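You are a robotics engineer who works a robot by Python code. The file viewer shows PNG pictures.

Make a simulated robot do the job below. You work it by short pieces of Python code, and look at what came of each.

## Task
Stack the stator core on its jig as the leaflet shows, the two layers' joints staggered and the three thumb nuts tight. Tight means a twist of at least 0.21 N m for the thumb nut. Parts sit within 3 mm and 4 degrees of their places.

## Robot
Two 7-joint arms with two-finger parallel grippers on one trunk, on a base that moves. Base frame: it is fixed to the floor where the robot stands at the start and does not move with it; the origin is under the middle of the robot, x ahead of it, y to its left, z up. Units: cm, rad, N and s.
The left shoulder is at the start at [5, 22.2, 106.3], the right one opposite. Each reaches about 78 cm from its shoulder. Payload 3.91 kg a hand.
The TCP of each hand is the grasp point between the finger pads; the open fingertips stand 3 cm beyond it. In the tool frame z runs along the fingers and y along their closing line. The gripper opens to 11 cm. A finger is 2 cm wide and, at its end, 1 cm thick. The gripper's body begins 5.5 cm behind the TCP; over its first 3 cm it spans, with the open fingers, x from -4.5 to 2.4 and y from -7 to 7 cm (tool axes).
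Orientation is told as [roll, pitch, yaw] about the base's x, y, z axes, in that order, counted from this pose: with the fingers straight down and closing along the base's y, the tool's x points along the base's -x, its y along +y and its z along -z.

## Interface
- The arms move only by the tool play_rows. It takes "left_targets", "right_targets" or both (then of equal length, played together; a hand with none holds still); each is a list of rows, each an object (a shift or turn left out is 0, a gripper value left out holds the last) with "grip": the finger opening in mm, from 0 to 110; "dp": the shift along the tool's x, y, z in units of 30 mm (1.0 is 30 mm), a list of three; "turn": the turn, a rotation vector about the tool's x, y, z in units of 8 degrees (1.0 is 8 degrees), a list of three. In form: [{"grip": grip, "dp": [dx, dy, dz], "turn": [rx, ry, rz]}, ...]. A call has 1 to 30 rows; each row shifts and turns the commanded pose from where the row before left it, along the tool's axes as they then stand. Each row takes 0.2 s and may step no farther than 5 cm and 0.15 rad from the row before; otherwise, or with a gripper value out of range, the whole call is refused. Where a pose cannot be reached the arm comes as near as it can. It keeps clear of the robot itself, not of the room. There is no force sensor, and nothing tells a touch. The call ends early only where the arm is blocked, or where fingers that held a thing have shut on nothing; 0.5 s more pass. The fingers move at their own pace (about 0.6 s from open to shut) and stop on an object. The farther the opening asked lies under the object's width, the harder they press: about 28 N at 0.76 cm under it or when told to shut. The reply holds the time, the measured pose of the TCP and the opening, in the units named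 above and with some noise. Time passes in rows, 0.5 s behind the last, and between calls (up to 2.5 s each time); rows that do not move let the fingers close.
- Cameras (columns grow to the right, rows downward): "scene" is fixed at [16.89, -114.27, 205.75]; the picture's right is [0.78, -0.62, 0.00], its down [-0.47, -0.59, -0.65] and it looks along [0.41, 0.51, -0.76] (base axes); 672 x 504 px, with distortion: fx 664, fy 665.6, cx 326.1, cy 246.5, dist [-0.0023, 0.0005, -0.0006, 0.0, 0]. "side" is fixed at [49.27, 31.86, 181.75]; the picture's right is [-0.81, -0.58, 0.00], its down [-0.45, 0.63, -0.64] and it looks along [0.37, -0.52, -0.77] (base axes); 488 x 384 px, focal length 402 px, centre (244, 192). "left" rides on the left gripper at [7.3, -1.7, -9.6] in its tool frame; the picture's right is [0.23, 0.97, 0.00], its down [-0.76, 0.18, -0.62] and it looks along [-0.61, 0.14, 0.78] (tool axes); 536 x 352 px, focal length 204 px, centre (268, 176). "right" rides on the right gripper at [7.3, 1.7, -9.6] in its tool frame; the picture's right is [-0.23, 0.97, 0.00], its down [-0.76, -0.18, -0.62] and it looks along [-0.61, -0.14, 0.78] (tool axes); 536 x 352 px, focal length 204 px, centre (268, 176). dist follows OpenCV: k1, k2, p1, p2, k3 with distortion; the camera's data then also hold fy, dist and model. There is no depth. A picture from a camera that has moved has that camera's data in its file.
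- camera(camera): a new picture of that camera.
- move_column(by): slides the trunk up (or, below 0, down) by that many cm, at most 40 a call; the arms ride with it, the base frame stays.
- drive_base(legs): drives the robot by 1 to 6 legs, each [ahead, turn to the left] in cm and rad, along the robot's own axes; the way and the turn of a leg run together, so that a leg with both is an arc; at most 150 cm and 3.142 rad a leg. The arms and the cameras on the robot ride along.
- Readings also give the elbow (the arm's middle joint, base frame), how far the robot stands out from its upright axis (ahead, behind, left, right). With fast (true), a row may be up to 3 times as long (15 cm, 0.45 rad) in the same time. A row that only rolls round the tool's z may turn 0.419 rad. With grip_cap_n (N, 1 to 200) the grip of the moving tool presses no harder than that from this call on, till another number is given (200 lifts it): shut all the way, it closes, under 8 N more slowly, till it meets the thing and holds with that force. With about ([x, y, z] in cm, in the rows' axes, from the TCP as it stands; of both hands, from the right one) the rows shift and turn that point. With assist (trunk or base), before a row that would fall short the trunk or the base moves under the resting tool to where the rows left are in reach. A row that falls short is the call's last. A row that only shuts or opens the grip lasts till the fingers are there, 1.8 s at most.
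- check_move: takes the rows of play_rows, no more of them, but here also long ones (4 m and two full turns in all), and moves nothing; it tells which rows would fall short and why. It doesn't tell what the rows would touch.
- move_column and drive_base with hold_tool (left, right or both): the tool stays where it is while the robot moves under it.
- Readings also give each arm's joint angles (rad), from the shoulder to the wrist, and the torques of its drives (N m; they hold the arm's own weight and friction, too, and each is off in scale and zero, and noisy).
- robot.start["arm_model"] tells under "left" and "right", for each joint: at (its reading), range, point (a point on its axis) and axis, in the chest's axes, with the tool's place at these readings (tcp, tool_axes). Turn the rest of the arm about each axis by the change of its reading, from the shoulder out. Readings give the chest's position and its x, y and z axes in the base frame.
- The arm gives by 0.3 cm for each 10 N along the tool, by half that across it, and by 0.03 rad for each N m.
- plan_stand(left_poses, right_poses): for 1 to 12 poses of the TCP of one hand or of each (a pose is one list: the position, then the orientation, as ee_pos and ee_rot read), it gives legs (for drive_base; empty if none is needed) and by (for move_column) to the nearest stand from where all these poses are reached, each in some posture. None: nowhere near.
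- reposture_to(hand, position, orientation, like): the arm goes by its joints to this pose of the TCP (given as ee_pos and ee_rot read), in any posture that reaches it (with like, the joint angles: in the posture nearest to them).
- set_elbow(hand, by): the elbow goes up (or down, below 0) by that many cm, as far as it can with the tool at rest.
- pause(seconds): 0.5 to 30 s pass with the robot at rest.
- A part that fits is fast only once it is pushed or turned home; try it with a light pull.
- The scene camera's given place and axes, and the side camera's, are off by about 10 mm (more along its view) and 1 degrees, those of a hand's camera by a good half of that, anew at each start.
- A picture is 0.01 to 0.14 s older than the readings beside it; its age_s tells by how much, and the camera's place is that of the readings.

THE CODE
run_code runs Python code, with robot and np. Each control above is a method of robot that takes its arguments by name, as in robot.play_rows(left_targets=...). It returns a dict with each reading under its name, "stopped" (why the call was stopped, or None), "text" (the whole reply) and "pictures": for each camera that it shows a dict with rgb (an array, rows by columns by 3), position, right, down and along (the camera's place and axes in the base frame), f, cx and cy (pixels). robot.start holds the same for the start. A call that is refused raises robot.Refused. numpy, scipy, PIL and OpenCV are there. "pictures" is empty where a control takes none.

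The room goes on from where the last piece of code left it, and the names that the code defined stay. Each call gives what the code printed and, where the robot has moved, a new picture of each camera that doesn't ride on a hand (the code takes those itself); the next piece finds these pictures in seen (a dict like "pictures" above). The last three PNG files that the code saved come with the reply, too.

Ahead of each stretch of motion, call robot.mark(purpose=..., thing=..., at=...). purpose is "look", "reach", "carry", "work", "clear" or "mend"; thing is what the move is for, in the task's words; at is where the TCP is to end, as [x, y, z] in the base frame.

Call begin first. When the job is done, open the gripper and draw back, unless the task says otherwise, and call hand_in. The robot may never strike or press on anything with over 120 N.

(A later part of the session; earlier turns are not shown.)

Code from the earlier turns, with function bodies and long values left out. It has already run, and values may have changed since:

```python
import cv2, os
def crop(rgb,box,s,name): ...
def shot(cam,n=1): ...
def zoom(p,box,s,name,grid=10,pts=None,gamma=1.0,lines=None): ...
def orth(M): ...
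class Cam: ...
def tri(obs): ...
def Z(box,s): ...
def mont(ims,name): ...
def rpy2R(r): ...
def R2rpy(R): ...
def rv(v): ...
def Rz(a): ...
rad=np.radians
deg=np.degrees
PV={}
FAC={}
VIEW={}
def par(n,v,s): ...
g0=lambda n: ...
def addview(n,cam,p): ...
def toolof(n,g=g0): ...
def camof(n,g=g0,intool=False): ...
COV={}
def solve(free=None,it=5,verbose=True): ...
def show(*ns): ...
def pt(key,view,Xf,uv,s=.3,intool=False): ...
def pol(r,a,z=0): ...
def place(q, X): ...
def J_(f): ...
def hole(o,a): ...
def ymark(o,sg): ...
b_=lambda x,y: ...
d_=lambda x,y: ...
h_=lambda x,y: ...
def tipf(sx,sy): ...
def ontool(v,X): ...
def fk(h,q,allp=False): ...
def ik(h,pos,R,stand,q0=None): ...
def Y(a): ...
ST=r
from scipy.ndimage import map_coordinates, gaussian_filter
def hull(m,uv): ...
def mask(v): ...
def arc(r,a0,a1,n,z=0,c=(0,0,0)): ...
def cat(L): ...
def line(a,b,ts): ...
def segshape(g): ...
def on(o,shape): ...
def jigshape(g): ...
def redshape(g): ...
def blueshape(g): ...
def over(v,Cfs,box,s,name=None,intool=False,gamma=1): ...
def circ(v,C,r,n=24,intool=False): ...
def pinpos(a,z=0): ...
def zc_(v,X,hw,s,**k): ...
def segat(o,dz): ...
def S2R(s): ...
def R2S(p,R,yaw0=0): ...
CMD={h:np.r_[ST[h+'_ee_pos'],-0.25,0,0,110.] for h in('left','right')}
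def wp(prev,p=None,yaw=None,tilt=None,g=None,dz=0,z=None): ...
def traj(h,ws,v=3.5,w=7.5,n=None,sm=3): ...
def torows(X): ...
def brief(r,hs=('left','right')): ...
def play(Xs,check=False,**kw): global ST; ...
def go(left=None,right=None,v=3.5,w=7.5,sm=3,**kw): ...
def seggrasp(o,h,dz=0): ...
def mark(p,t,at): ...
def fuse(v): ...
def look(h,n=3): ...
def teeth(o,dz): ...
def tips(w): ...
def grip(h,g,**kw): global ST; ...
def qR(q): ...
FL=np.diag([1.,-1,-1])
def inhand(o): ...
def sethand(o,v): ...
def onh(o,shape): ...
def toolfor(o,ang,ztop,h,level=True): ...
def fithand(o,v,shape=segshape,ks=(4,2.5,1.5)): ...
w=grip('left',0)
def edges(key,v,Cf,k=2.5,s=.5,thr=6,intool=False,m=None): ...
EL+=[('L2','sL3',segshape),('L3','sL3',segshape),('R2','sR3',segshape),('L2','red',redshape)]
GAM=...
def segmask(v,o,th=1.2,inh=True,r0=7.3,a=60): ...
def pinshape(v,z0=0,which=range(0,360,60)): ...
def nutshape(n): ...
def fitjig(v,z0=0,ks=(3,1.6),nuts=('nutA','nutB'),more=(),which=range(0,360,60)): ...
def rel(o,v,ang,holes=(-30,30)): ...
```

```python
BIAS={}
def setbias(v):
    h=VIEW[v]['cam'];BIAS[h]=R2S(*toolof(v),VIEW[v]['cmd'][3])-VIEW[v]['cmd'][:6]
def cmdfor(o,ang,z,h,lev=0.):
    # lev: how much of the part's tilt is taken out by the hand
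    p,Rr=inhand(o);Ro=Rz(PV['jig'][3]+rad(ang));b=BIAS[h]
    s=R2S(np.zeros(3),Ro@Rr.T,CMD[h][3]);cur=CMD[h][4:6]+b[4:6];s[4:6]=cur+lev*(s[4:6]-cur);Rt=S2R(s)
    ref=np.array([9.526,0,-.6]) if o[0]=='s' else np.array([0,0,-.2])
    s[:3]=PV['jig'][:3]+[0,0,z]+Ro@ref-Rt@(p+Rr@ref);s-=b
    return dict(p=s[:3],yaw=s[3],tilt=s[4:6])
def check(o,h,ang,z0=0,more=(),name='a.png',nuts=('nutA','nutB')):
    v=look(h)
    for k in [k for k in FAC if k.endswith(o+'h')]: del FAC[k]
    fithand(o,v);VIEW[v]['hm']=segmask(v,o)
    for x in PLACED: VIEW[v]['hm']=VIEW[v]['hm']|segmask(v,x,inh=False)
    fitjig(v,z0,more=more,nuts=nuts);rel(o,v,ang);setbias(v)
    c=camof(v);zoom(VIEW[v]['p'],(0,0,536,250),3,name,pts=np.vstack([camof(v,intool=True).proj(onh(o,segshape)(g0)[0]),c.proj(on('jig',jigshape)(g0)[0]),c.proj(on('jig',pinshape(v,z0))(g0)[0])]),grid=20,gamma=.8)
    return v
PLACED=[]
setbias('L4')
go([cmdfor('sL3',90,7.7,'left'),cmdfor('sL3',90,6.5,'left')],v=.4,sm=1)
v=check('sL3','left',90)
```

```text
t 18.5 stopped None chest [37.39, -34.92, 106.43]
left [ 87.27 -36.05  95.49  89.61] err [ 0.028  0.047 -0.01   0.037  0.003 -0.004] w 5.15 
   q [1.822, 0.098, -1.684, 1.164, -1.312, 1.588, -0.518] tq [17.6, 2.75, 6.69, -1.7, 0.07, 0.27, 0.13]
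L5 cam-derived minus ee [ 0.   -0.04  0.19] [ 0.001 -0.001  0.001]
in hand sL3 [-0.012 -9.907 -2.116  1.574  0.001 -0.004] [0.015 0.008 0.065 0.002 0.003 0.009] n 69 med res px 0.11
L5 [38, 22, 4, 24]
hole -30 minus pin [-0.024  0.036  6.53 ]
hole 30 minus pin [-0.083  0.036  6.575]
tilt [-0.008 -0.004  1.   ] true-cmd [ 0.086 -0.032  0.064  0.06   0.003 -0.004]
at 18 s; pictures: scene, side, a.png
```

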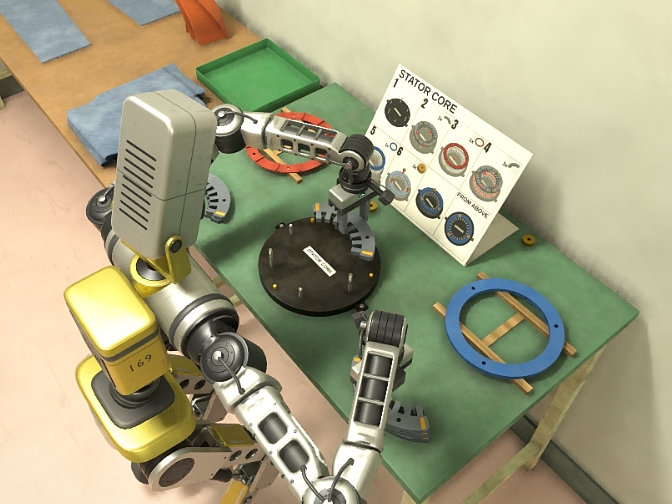

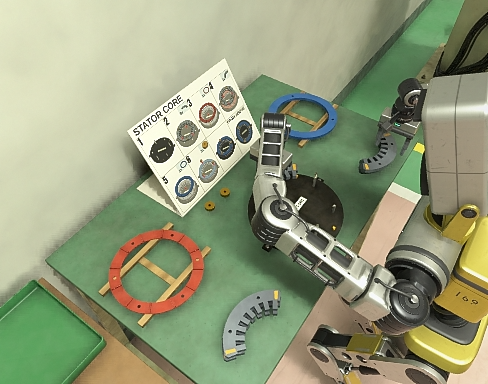

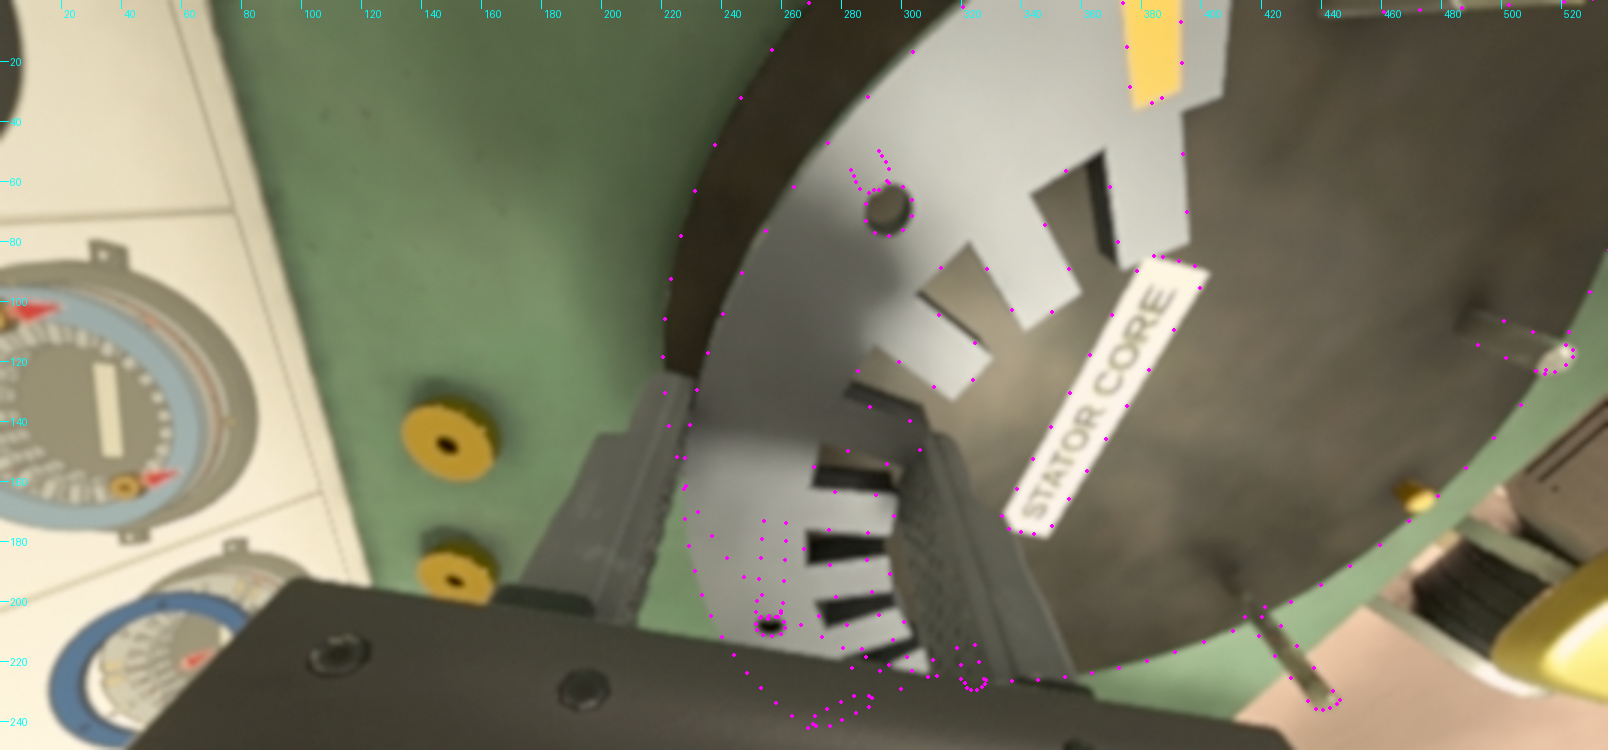

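```python
go([cmdfor('sL3',90,4.5,'left',.5),cmdfor('sL3',90,2.4,'left',.5)],v=.7,sm=2)
v=check('sL3','left',90)
```

```text
t 20.1 stopped None chest [37.39, -34.92, 106.39]
left [ 87.36 -35.97  91.19  89.38] err [ 0.059  0.162 -0.156  0.111  0.003 -0.002] w 5.14 
   q [1.752, 0.103, -1.717, 1.187, -1.354, 1.522, -0.511] tq [16.79, 1.2, 6.87, -0.68, 0.5, 0.31, 0.21]
L6 cam-derived minus ee [ 0.19 -0.16  0.13] [-0.001 -0.001 -0.001]
in hand sL3 [ 0.047 -9.906 -2.076  1.576  0.067 -0.005] [0.015 0.008 0.068 0.002 0.004 0.009] n 64 med res px 0.095
L6 [28, 14, 0, 24]
hole -30 minus pin [0.037 0.01  1.994]
hole 30 minus pin [ 0.004 -0.015  2.73 ]
tilt [-0.003 -0.067  0.998] true-cmd [ 0.114  0.012 -0.028  0.13   0.002 -0.002]
at 20 s; pictures: scene, side, a.png
```

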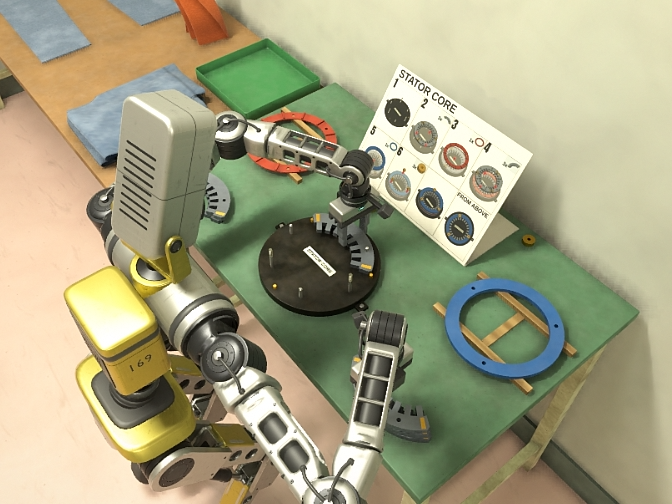

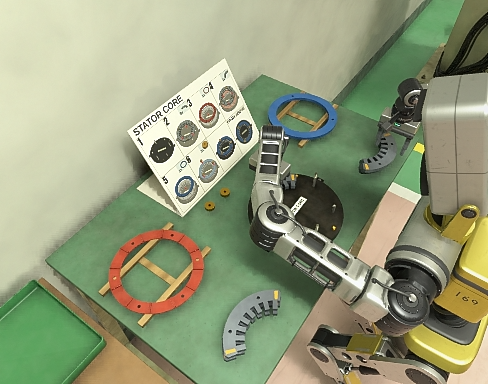

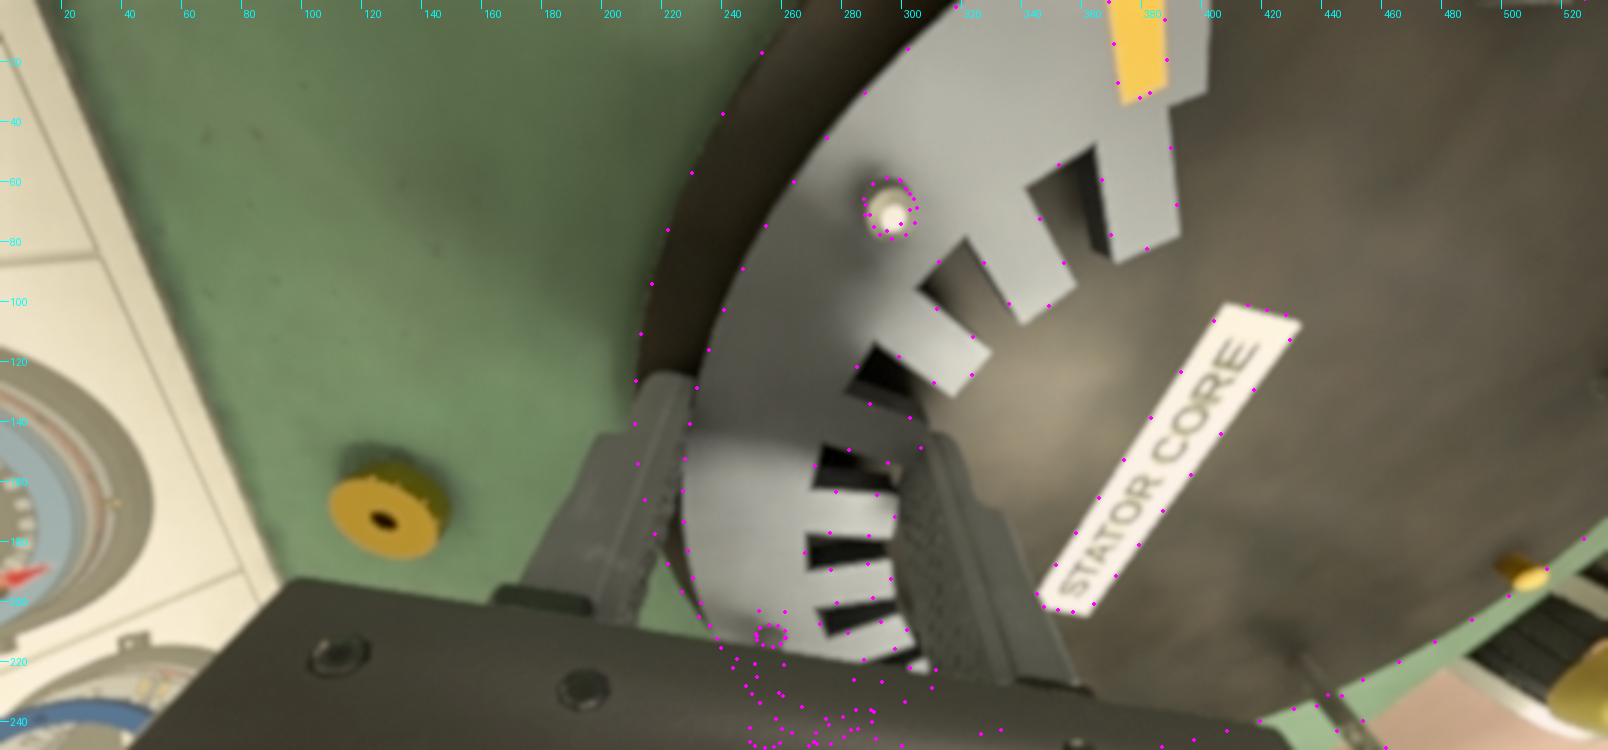

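```python
go([dict(dz=-1.2)],v=.4,sm=2)
v=check('sL3','left',90)
```

```text
t 21.4 stopped None chest [37.4, -34.91, 106.43]
left [ 87.34 -36.1   90.32  89.27] err [ 0.039  0.032  0.174 -0.004 -0.003 -0.   ] w 5.17 
   q [1.733, 0.105, -1.724, 1.194, -1.365, 1.501, -0.511] tq [17.0, 0.95, 7.1, -0.59, 0.68, 0.24, 0.17]
L7 cam-derived minus ee [ 0.18 -0.12 -0.01] [-0.001 -0.002 -0.   ]
in hand sL3 [ 0.021 -9.908 -2.082  1.576  0.006 -0.003] [0.015 0.008 0.063 0.002 0.004 0.008] n 69 med res px 0.1
L7 [32, 14, 0, 21]
hole -30 minus pin [ 0.014 -0.038  1.272]
hole 30 minus pin [-0.    -0.038  1.283]
tilt [ 0.001 -0.001  1.   ] true-cmd [ 0.105 -0.043  0.115  0.02  -0.003 -0.   ]
at 21 s; pictures: scene, side, a.png
```

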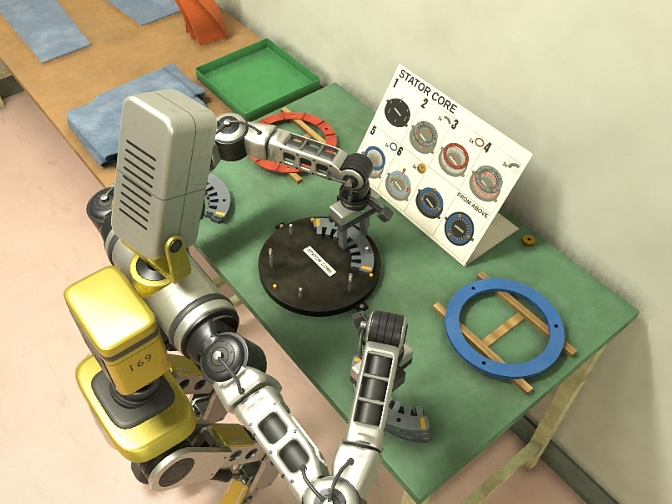

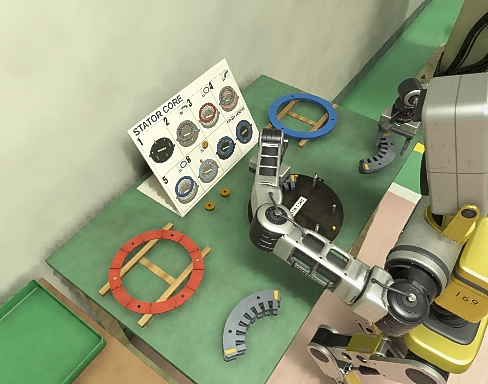

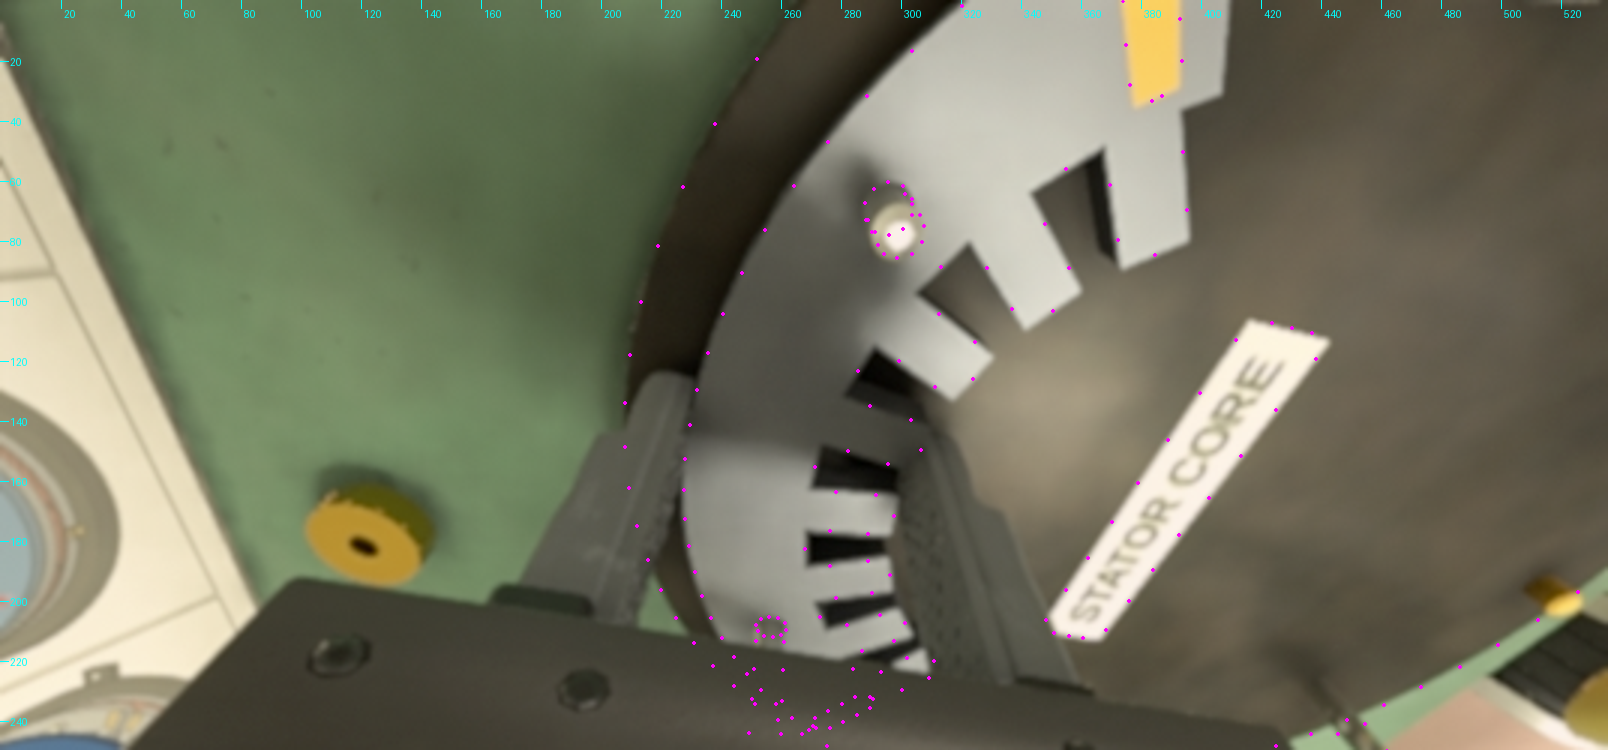

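```python
def placed(o,ang,z):
    n='P'+o;par(n,np.r_[PV['jig'][:3]+[0,0,z],PV['jig'][3]+rad(ang),0,0],[1,1,1,.1,.1,.1]);PLACED.append(n)
    FAC[n+'c']=lambda g:np.concatenate([(place(g(n),pol(11,a))-place(g('jig'),pol(11,ang+a)))[:2] for a in(-30,30)])/.04
    return n
placed('sL3',90,1.2);solve(it=2);show('jig','sR3','red')
def ringgrasp(o,a,h,depth):
    q=PV[o];y=deg(q[3])+a+90;y0=90 if h=='left' else -90
    return dict(p=place(q[:4],pol(11.03,a,3-depth)),yaw=y0+(y-y0+90)%180-90)
aL=ringgrasp('red',270,'left',-4.5);print(aL)
setbias('R2');print(BIAS, CMD['right']-VIEW['R2']['cmd'])
c=CMD['left'].copy()
mark('clear','stator segment',aL['p'])
grip('left',68)
go([dict(z=97.5),dict(p=[c[0],c[1]+8,98.5]),dict(p=aL['p']+[0,-6,3],yaw=aL['yaw']-4),dict(**aL,g=50)])
a=seggrasp('sR3','right',0);mark('reach','stator segment',a['p'])
go(right=[a],v=1.5,sm=2)
v=look('right');print(edges(v+'sR3e',v,on('sR3',segshape),2.5));solve(['v_'+v],it=3);sethand('sR3',v);print(PV['h_sR3'])
vl=look('left');print(edges(vl+'rede',vl,on('red',redshape),2.5));solve(['v_'+vl],it=3)
over(v,[on('sR3',segshape)],(60,0,480,250),3,'a.png');over(vl,[on('red',redshape)],(0,0,536,250),3,'b.png')
```

```text
cost 357.8 n 2665 step 0.0064
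jig [77.484, -36.0167, 86.9517, -1.5789] +- [0.02, 0.024, 0.065, 0.001]
sR3 [73.6591, -71.3227, 88.6108, 3.167] +- [0.035, 0.035, 0.066, 0.001]
red [97.7965, 2.3406, 86.6991, -1.2307] +- [0.038, 0.042, 0.073, 0.001]
{'p': array([87.398, -1.338, 94.199]), 'yaw': np.float64(109.48369503220869)}
{'left': array([ 0.105, -0.043,  0.115,  0.02 , -0.003, -0.   ]), 'right': array([-0.078,  0.053,  0.005,  0.035,  0.   ,  0.001])} [-0.074  0.033 -0.007  0.     0.     0.     0.   ]
t 23.0 stopped None chest [37.34, -34.92, 106.43]
left [ 87.24 -36.18  90.01  89.27] err [-0.061 -0.048 -0.136 -0.004 -0.003 -0.   ] w 6.76 
   q [1.73, 0.103, -1.726, 1.19, -1.367, 1.499, -0.511] tq [14.49, 0.88, 5.04, -1.16, -0.07, 0.03, 0.06]
t 26.9 stopped None chest [37.34, -34.91, 106.42]
left [ 87.39  -1.15  94.12 109.43] err [-0.008  0.188 -0.079 -0.05  -0.005  0.001] w 5.04 
   q [1.852, 0.942, -1.768, 1.417, -1.405, 1.627, -0.763] tq [12.82, -2.02, 5.53, -0.6, -0.04, 0.01, 0.1]
t 28.2 stopped None chest [37.36, -34.94, 106.3]
right [ 63.87 -71.68  90.78 -88.52] err [ 0.158 -0.104  0.069  0.021  0.001  0.001] w 7.2 
   q [2.037, 1.728, -1.854, 2.351, -1.494, 1.749, -0.962] tq [3.32, -3.61, 4.48, 0.5, -0.11, -0.29, 0.0]
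R3 cam-derived minus ee [-0.15  0.02 -0.11] [-0.001  0.     0.002]
75
cost 4.7 n 75 step 0.0007
[ 0.132 -9.872 -2.128  1.57   0.     0.   ]
L8 cam-derived minus ee [ 0.04 -0.08  0.01] [ 0.002  0.001 -0.001]
58
cost 13.3 n 58 step 0.0089
at 28 s; pictures: scene, side, a.png, b.png
```

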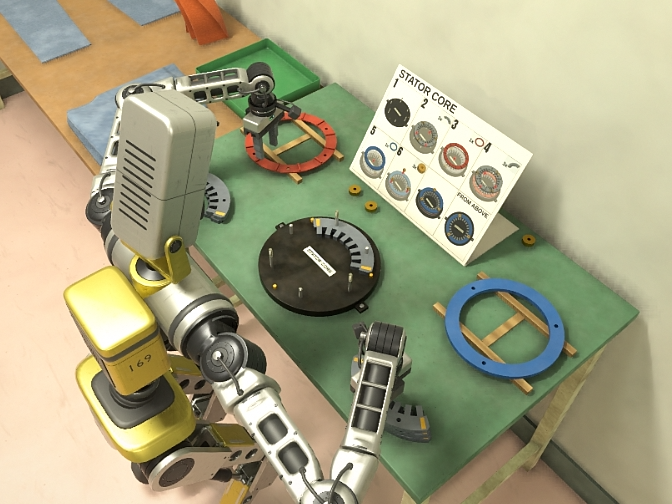

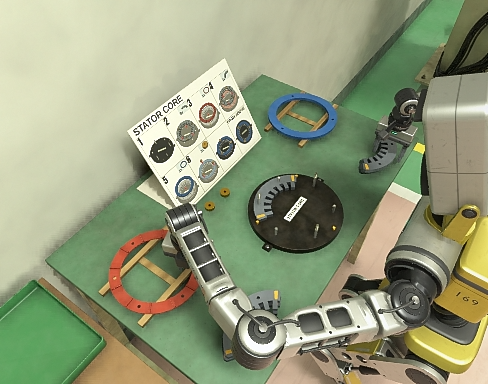

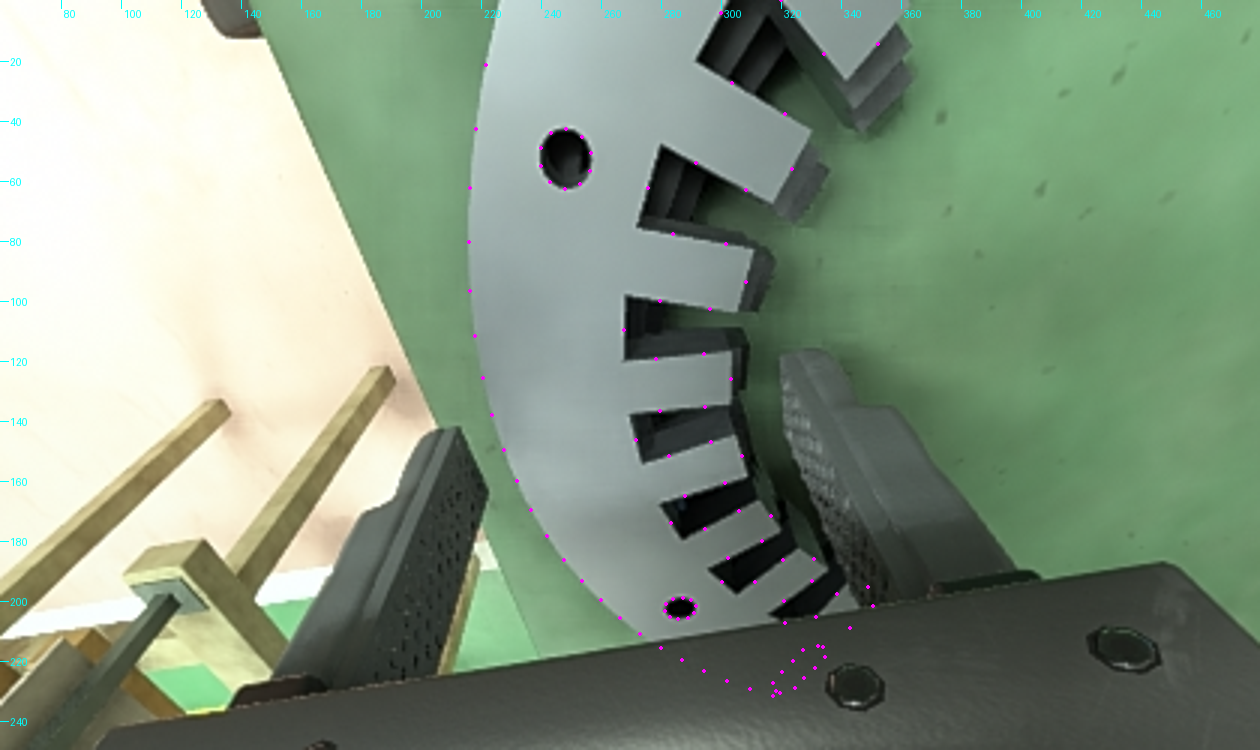

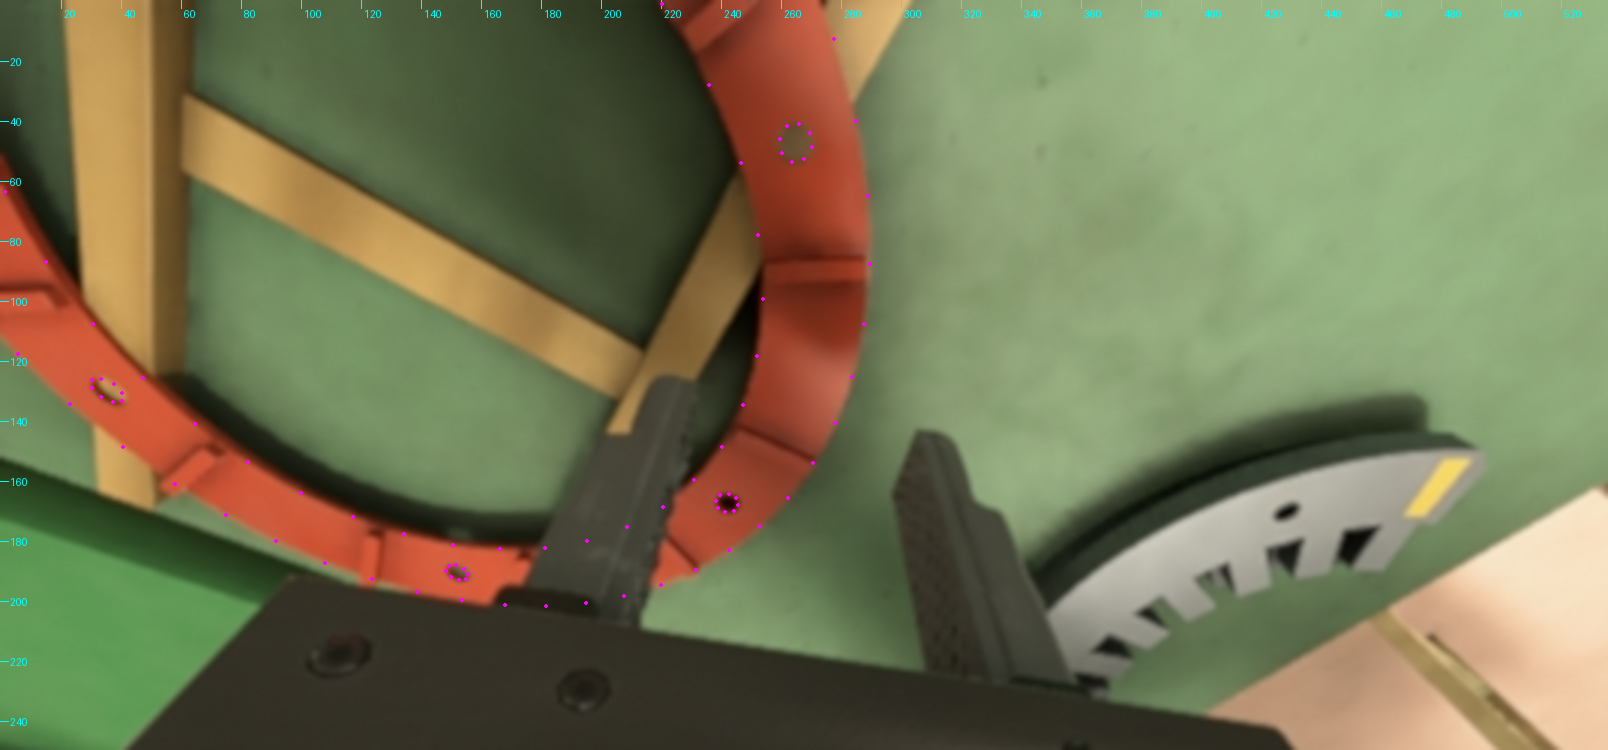

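```python
w=grip('right',0)
if 4.6<w<5.4:
    PV['h_sR3'][1]=-9.9
    a=toolfor('sR3',210,8.1,'right');mark('carry','stator segment',toolfor('sR3',210,1.2,'right')['p'])
    c=CMD['right'];path=[dict(dz=4),dict(p=[c[0]+2,c[1]+8,98.6],yaw=c[3]-10),dict(p=a['p']+[-.5,-2.5,1.4],yaw=a['yaw']+2),a]
    go(right=path,v=3)
    v=check('sR3','right',210,more=[('PsL3',segshape)],nuts=())
```

```text
t 29.5 stopped None chest [37.37, -34.94, 106.3]
right [ 63.82 -71.66  90.78 -88.46] err [ 0.108 -0.084  0.069  0.078  0.001  0.002] w 5.12 
   q [2.037, 1.728, -1.852, 2.353, -1.494, 1.751, -0.962] tq [3.66, -3.08, 4.61, 0.44, -0.06, -0.19, 0.06]
t 33.9 stopped None chest [37.4, -34.95, 106.29]
right [  72.75  -27.47   97.28 -150.29] err [0.272 0.004 0.1   0.107 0.001 0.002] w 5.12 
   q [2.082, 0.012, -1.772, 1.6, -1.052, 1.388, 0.962] tq [13.93, 5.51, 7.21, -2.74, -0.16, -0.15, 0.05]
R4 cam-derived minus ee [-0.18 -0.15 -0.1 ] [-0.001  0.001 -0.   ]
in hand sR3 [ 0.077 -9.922 -2.084  1.565  0.006  0.004] [0.014 0.009 0.089 0.001 0.004 0.01 ] n 63 med res px 0.105
R4 [31, 14, 0]
hole -30 minus pin [ 0.211 -0.077  8.076]
hole 30 minus pin [ 0.192 -0.044  8.157]
tilt [0.005 0.005 1.   ] true-cmd [ 0.2   -0.041  0.013  0.092  0.001  0.002]
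at 34 s; pictures: scene, side, a.png
```

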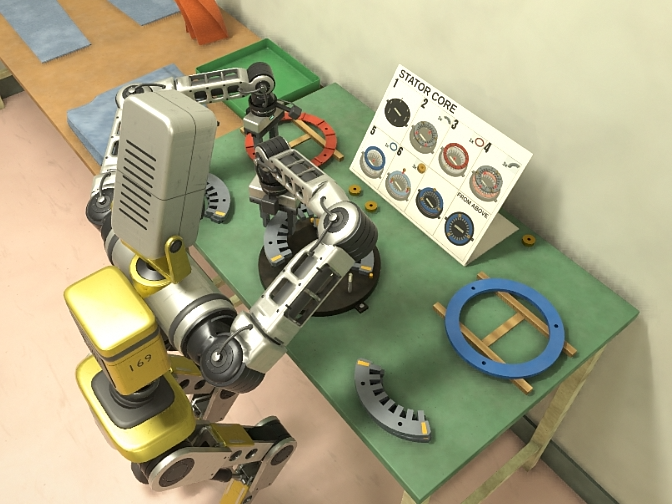

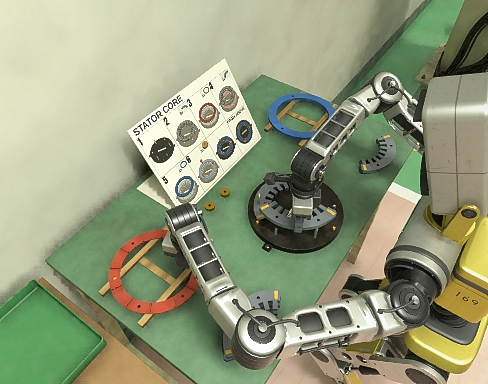

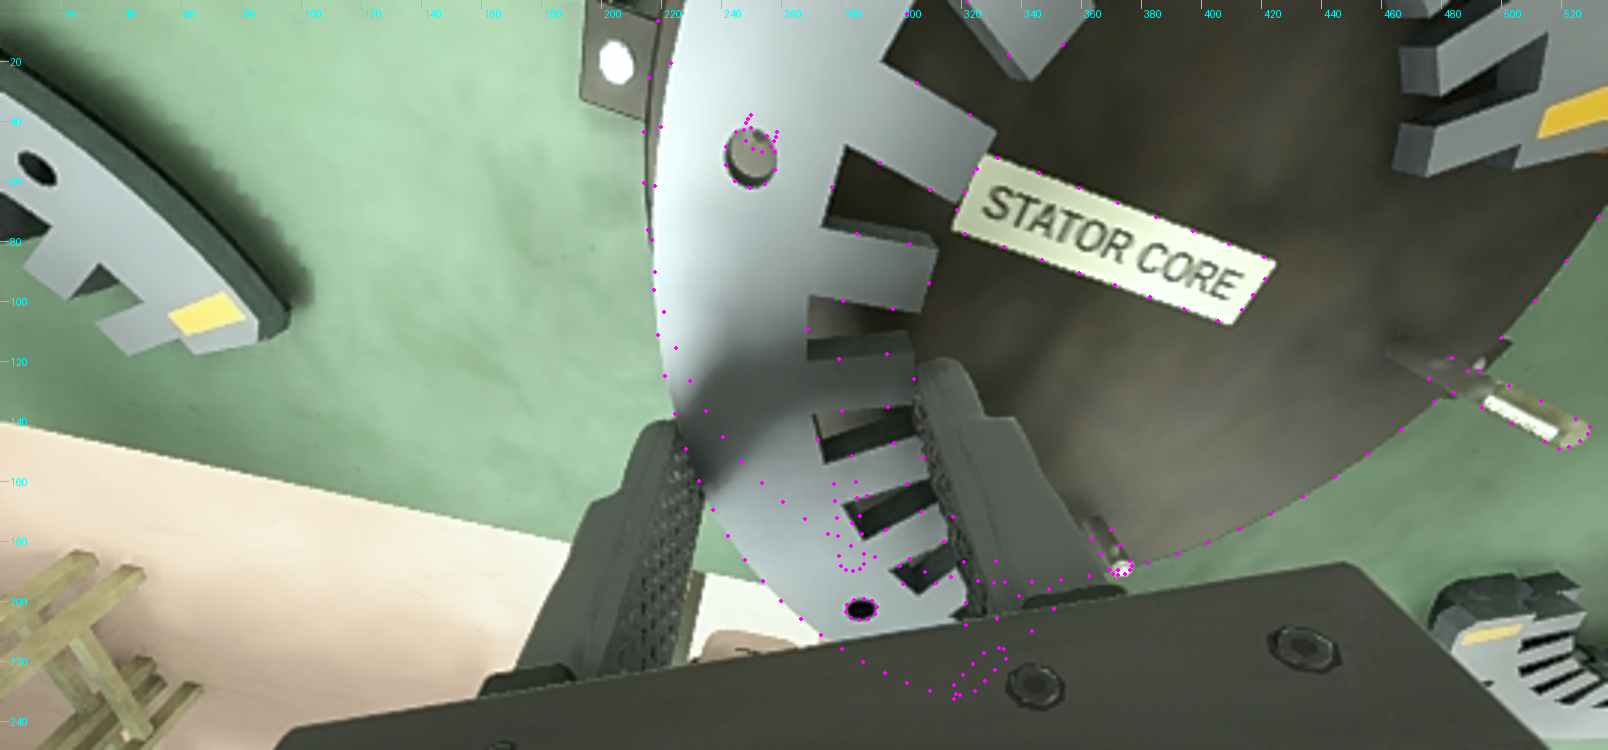

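```python
def holeerr(o,v,ang,holes=(-30,30)):
    t,R=toolof(v);p,Rr=inhand(o);return np.array([t+R@(p+Rr@pol(11,a))-pinpos(ang+a) for a in holes])
def insert(o,h,ang,zs,z0=0,more=(),nuts=(),zmid=5.2):
    t0=PV['h_'+o][4]
    go(**{h:[cmdfor(o,ang,7.6,h),cmdfor(o,ang,6.3,h)]},v=.45,sm=1)
    v=check(o,h,ang,z0,more,'a.png',nuts);e=holeerr(o,v,ang)
    if abs(PV['h_'+o][4]-t0)>.06 or np.abs(e[:,:2]).max()>.2: print('HALT');return v
    go(**{h:[cmdfor(o,ang,zmid,h),cmdfor(o,ang,zs+.5,h),cmdfor(o,ang,zs,h)]},v=.6,sm=2)
    return check(o,h,ang,z0,more,'b.png',nuts)
solve(it=2);rel('sR3','R4',210);setbias('R4')
v=insert('sR3','right',210,1.2)
```

```text
cost 387.1 n 2906 step 0.0032
hole -30 minus pin [ 0.21  -0.085  8.087]
hole 30 minus pin [ 0.19  -0.048  8.154]
tilt [0.005 0.004 1.   ] true-cmd [ 0.185 -0.046  0.025  0.092  0.001  0.002]
t 35.2 stopped None chest [37.4, -34.94, 106.29]
right [  72.45  -27.38   95.35 -150.29] err [ 0.17   0.027 -0.009 -0.111  0.001  0.002] w 5.12 
   q [2.058, 0.009, -1.796, 1.627, -1.08, 1.347, 0.983] tq [14.1, 5.17, 7.16, -2.36, -0.12, -0.12, 0.07]
R5 cam-derived minus ee [-0.18 -0.12  0.17] [0.    0.004 0.   ]
in hand sR3 [ 0.077 -9.923 -2.113  1.565  0.005  0.001] [0.014 0.008 0.086 0.001 0.004 0.01 ] n 63 med res px 0.1
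R5 [34, 6]
hole -30 minus pin [-0.003 -0.032  6.271]
hole 30 minus pin [-0.02  -0.     6.344]
tilt [0.007 0.002 1.   ] true-cmd [ 0.174 -0.061  0.034 -0.112  0.001  0.003]
t 37.4 stopped None chest [37.37, -34.94, 106.3]
right [  72.54  -27.39   90.43 -150.17] err [ 0.246  0.001  0.178 -0.186 -0.001 -0.005] w 5.12 
   q [1.983, -0.016, -1.874, 1.658, -1.169, 1.251, 1.021] tq [12.7, 4.15, 6.03, -2.14, -0.05, -0.13, -0.01]
R6 cam-derived minus ee [-0.04 -0.07 -0.08] [ 0.001  0.002 -0.002]
in hand sR3 [ 0.041 -9.924 -2.163  1.561  0.005 -0.004] [0.015 0.009 0.089 0.002 0.004 0.01 ] n 59 med res px 0.1
R6 [35, 0]
hole -30 minus pin [0.065 0.012 1.254]
hole 30 minus pin [0.036 0.064 1.264]
tilt [ 0.002 -0.002  1.   ] true-cmd [ 0.21  -0.019  0.1   -0.23   0.001 -0.004]
at 37 s; pictures: scene, side, a.png, b.png
```

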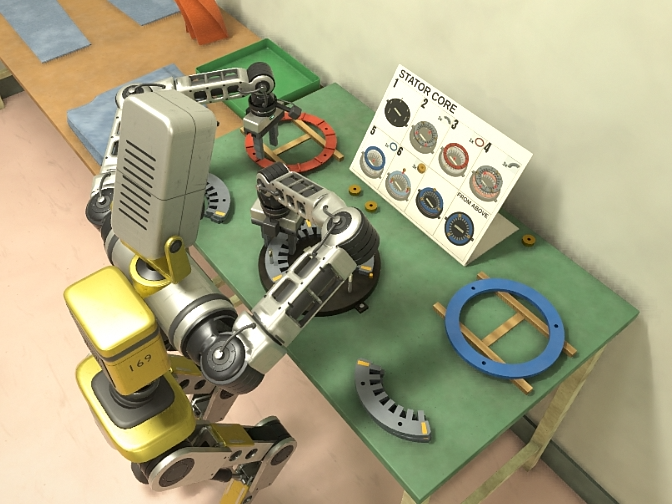

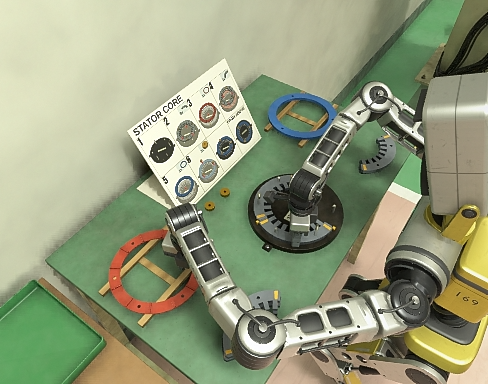

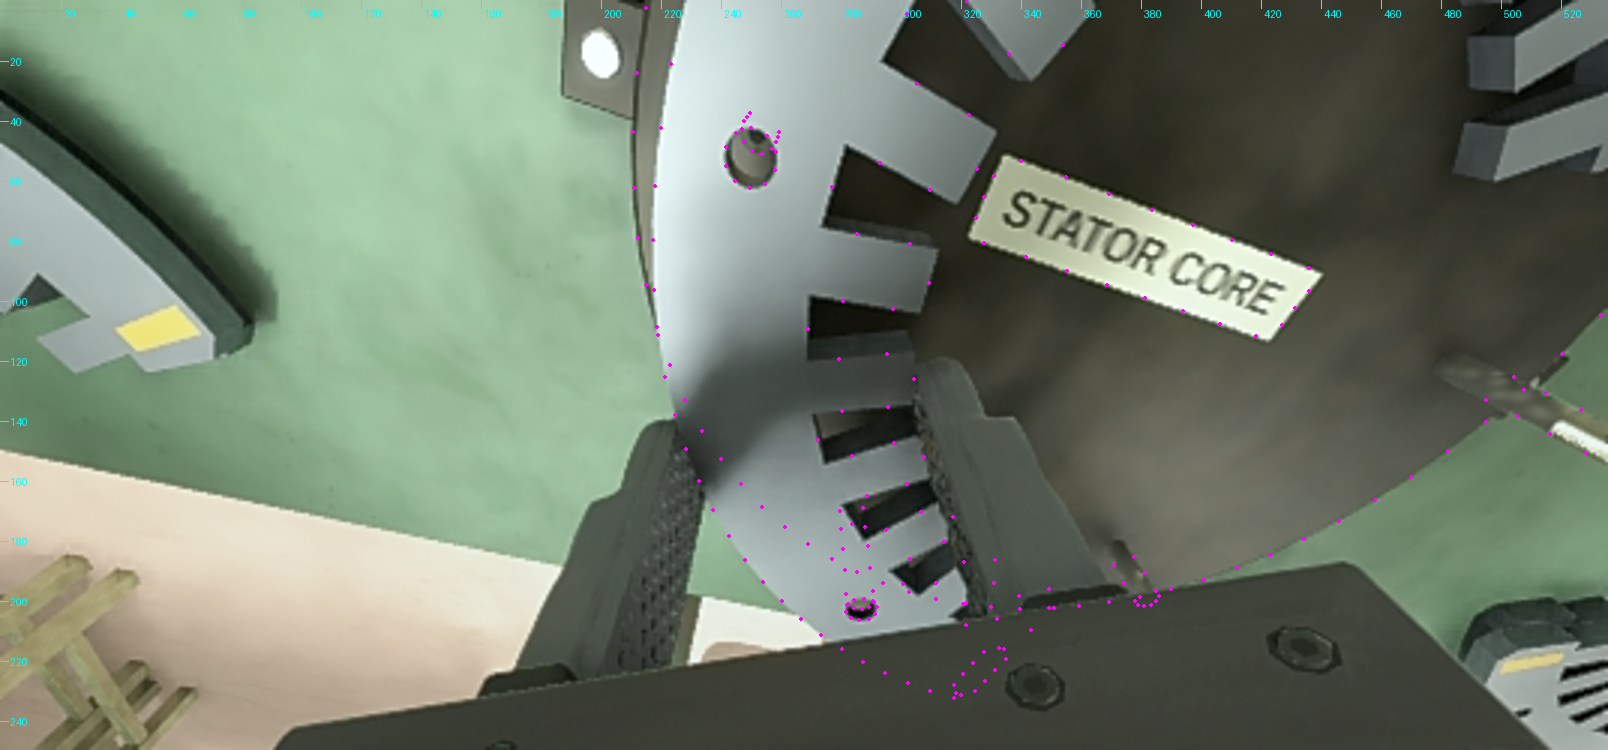

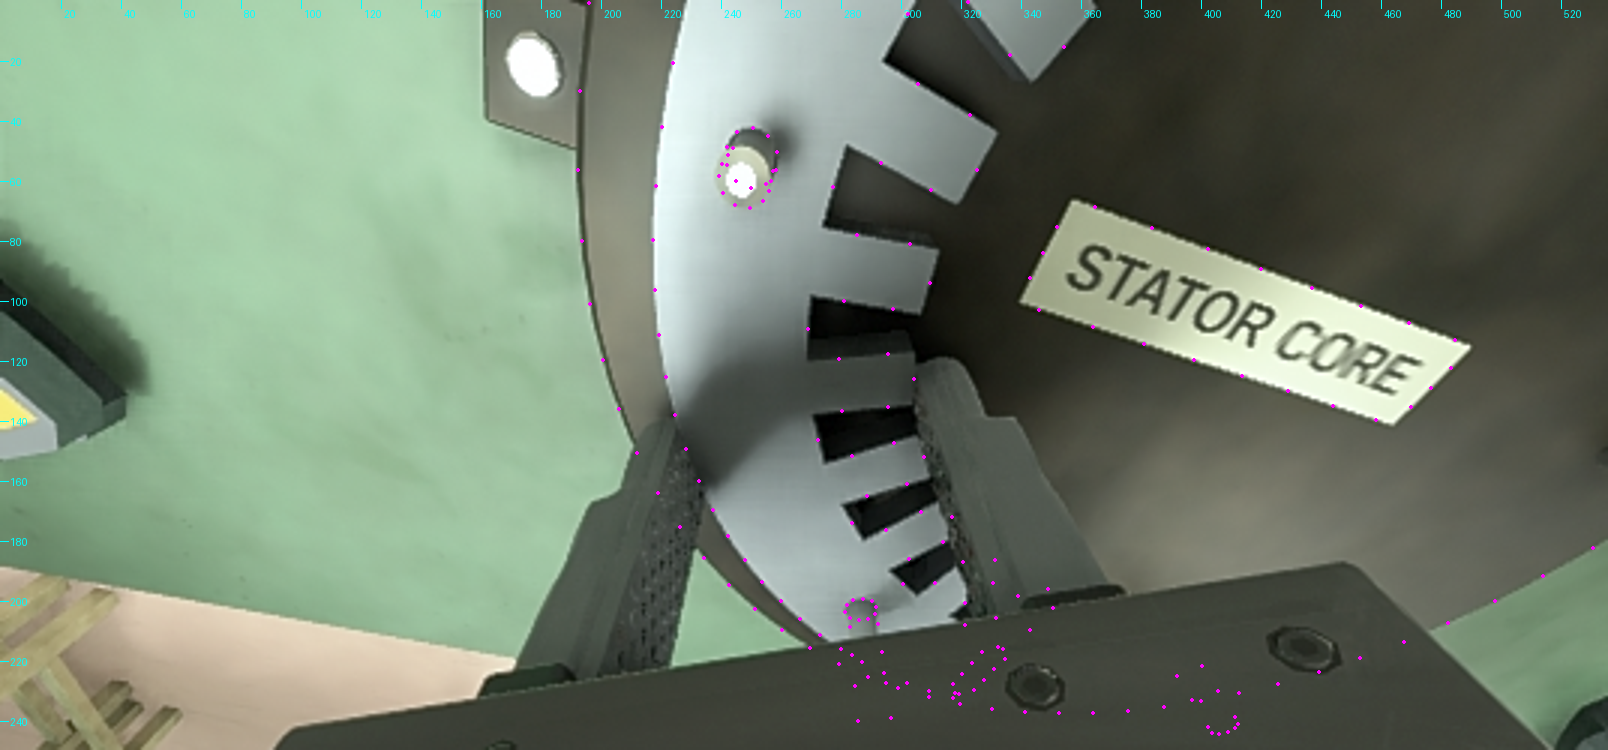

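```python
placed('sR3',210,1.2)
NF=[0]
def fixed(n=4):
    NF[0]+=1;a,b='S%d'%NF[0],'D%d'%NF[0];addview(a,'scene',shot('scene',n));addview(b,'side',shot('side',n));return a,b
def search(o,views,shape=segshape,rng=1.,dy=.06):
    G_={}
    for v in views:
        im=VIEW[v]['p']['rgb'].astype(float);G_[v]=(np.stack([gaussian_filter(im[...,j],.8,order=(0,1)) for j in range(3)]),np.stack([gaussian_filter(im[...,j],.8,order=(1,0)) for j in range(3)]),camof(v))
    P,Q=shape(g0);q0=PV[o].copy();ref=np.array([10.,0,0]);c0=place(q0[:4],ref);best=(-1,None)
    for da in np.arange(-dy,dy+.001,.015):
        for dx in np.arange(-rng,rng+.01,.2):
            for dy_ in np.arange(-rng,rng+.01,.2):
                q=q0.copy();q[3]+=da;q[:3]=c0+[dx,dy_,0]-Rz(q[3])@ref;sc=0
                for v,(gx,gy,c) in G_.items():
                    u=c.proj(place(q[:4],P));t=c.proj(place(q[:4],Q))-u;t/=np.linalg.norm(t,axis=1,keepdims=True)
                    ui=np.clip(u.round(),0,[gx.shape[2]-1,gx.shape[1]-1]).astype(int)
                    sc+=np.minimum(np.linalg.norm(-gx[:,ui[:,1],ui[:,0]]*t[:,1]+gy[:,ui[:,1],ui[:,0]]*t[:,0],axis=0),40).sum()
                if sc>best[0]: best=(sc,q)
    PV[o][:]=best[1]
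def fitobj(o,views,shape=segshape,ks=(2,1.3)):
    for k in ks:
        n=[edges(v+o+'e',v,on(o,shape),k) for v in views];solve([o]+['v_'+v for v in views],it=2,verbose=False)
    print(o,PV[o].round(3),COV[o].round(3),n,[float(np.median(np.abs(FAC[v+o+'e'](g0))).round(2)/2) for v in views])
s,d=fixed()
par('sR2',PV['sR3']-[0,0,1.2,0],[2,2,.1,.2]);par('sL2',PV['sL3']-[0,0,1.2,0],[2,2,.1,.2])
search('sR2',[s,d]);fitobj('sR2',[s,d])
search('sL2',['L8','R4']);fitobj('sL2',['L8','R4','R5'],ks=(3,2,1.3))
mont([over(s,[on('sR2',segshape)],(342,348,445,450),6),over('L8',[on('sL2',segshape)],(340,130,500,240),5),over('R4',[on('sL2',segshape)],(0,10,100,130),4)],'a.png')
```

```text
sR2 [ 73.95  -72.091  87.461   3.131] [0.014 0.022 0.022 0.002] [113, 117] [0.105, 0.1]
sL2 [61.711  0.103 87.435 -0.068] [0.033 0.034 0.035 0.003] [68, 42, 26] [0.1, 0.1, 0.105]
at 37 s; pictures: a.png
```

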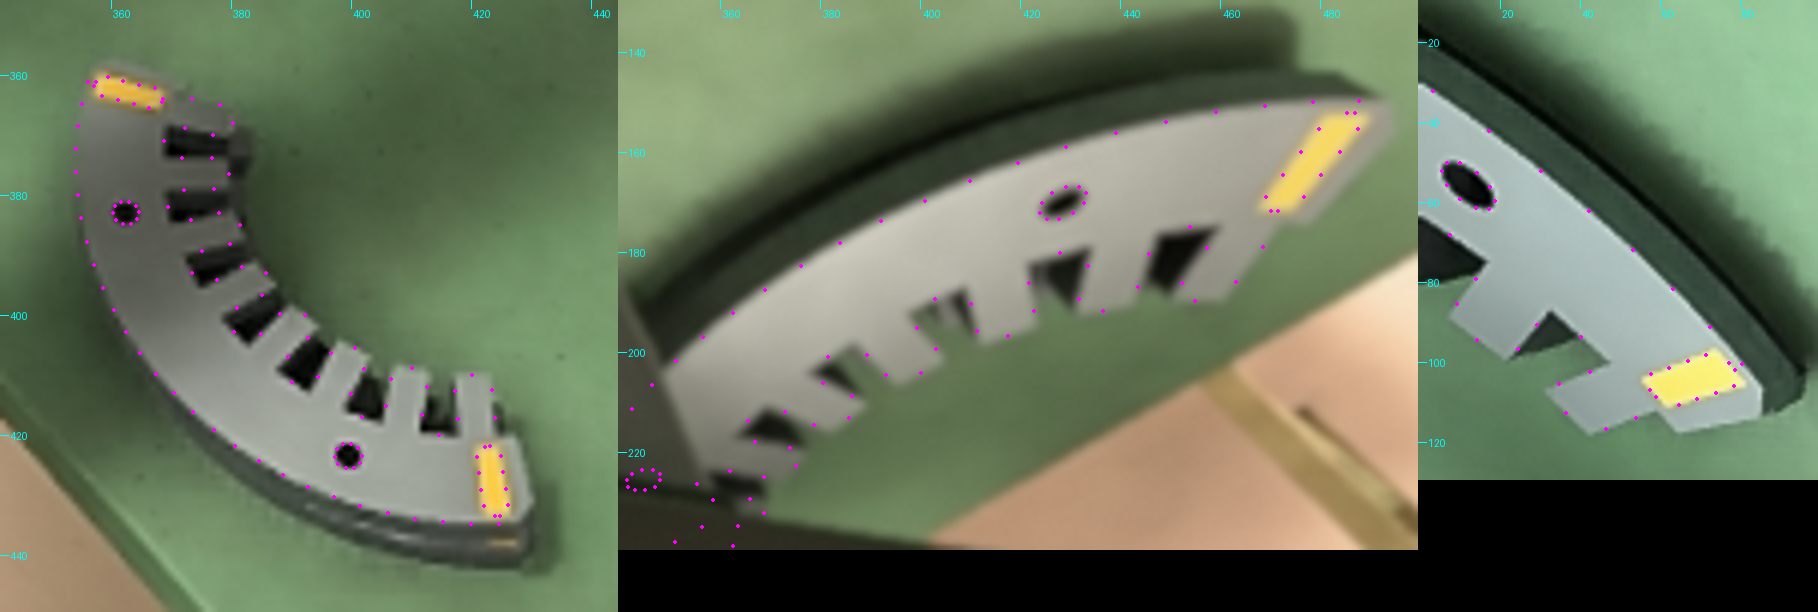

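```python
B0={'right':np.array([.13,-.05,.03]),'left':np.array([.03,.02,-.05])}
def unb(a,h): a=dict(a);a['p']=a['p']-B0[h];return a
def up(a,dz,d=(0,0),**k): a=dict(a);a['p']=a['p']+[d[0],d[1],dz];a.update(k);return a
def slowend(h,path,last,v=3.5,vl=1.2,w=7.5,**kw):
    # one flowing call: quick travel, then a slower last stretch
    c=CMD[h].copy();X1=traj(h,path,v,w,sm=1);CMD[h]=X1[-1];X2=traj(h,last,vl,w,sm=1);CMD[h]=c
    X=np.vstack([X1[:1],X1[:1],X1,X2[1:],X2[-1:],X2[-1:]]);X=np.array([X[i:i+3].mean(0) for i in range(len(X)-2)])
    return play({h:X},**kw)
def atgrasp(o,h):
    v=look(h);fitobj(o,[v],ks=(3,1.5));sethand(o,v);print('grasp',PV['h_'+o]);q=PV['h_'+o]
    return abs(q[0])<.3 and abs(q[1]+9.92)<.3 and -2.35<q[2]<-1.93
a=unb(seggrasp('sR2','right'),'right');c=CMD['right'].copy()
mark('clear','stator segment',[c[0],c[1],98]);grip('right',70)
mark('reach','stator segment',a['p'])
slowend('right',[dict(z=98.5),dict(p=[68,-52,98.5],yaw=-115),up(a,5),up(a,2.5)],[a])
if atgrasp('sR2','right'):
  w=grip('right',0)
  if 4.6<w<5.4:
    PV['h_sR2'][1]=-9.92
    a=unb(toolfor('sR2',330,8.1,'right'),'right');mark('carry','stator segment',toolfor('sR2',330,1.2,'right')['p'])
    c=CMD['right'];go(right=[dict(dz=6),dict(p=[c[0]+1,c[1]+5,98.6],yaw=c[3]+10),up(a,1.4,(-.5,-2.5),yaw=a['yaw']-2),a],v=3)
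    v=check('sR2','right',330,more=[('PsL3',segshape),('PsR3',segshape)],nuts=())
```

```text
t 38.1 stopped None chest [37.37, -34.94, 106.3]
right [  72.47  -27.44   90.2  -150.34] err [ 0.176 -0.049 -0.052 -0.358 -0.001 -0.004] w 6.94 
   q [1.981, -0.014, -1.876, 1.662, -1.173, 1.248, 1.023] tq [11.15, 2.85, 5.27, -1.36, -0.09, -0.17, 0.01]
t 42.9 stopped None chest [37.37, -34.94, 106.32]
right [ 63.97 -71.94  89.57 -90.87] err [ 0.1   -0.008  0.039 -0.238  0.001  0.002] w 6.94 
   q [2.032, 1.738, -1.901, 2.346, -1.532, 1.714, -0.939] tq [3.61, -3.5, 4.97, 0.85, 0.01, -0.22, 0.11]
R7 cam-derived minus ee [-0.02 -0.08 -0.1 ] [0.002 0.    0.002]
sR2 [ 73.953 -72.085  87.459   3.131] [0.013 0.017 0.02  0.001] [73] [0.09]
grasp [  0.054 -10.027  -2.034   1.575   0.      0.   ]
t 43.9 stopped None chest [37.37, -34.94, 106.32]
right [ 63.99 -71.94  89.58 -90.87] err [ 0.12  -0.008  0.049 -0.238  0.001  0.002] w 5.15 
   q [2.032, 1.738, -1.901, 2.346, -1.534, 1.712, -0.939] tq [3.47, -2.73, 4.7, 0.8, -0.04, -0.23, 0.04]
t 47.2 stopped None chest [37.31, -34.96, 106.18]
right [ 72.39 -44.65  96.9  -30.71] err [ 0.06  -0.125 -0.169 -0.048 -0.005  0.003] w 5.15 
   q [1.981, 0.602, -1.679, 2.033, -1.211, 1.543, -1.203] tq [13.43, 1.4, 7.23, -1.34, -0.07, -0.38, 0.01]
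R8 cam-derived minus ee [-0.06 -0.06  0.03] [ 0.001 -0.002 -0.   ]
in hand sR2 [ 0.038 -9.918 -2.012  1.574  0.004  0.006] [0.016 0.009 0.105 0.002 0.004 0.012] n 55 med res px 0.095
R8 [23, 7, 0, 0]
hole -30 minus pin [-0.046 -0.045  7.895]
hole 30 minus pin [-0.053 -0.056  7.941]
tilt [-0.004  0.001  1.   ] true-cmd [ 0.074 -0.085 -0.117 -0.042 -0.004  0.002]
at 47 s; pictures: scene, side, a.png
```

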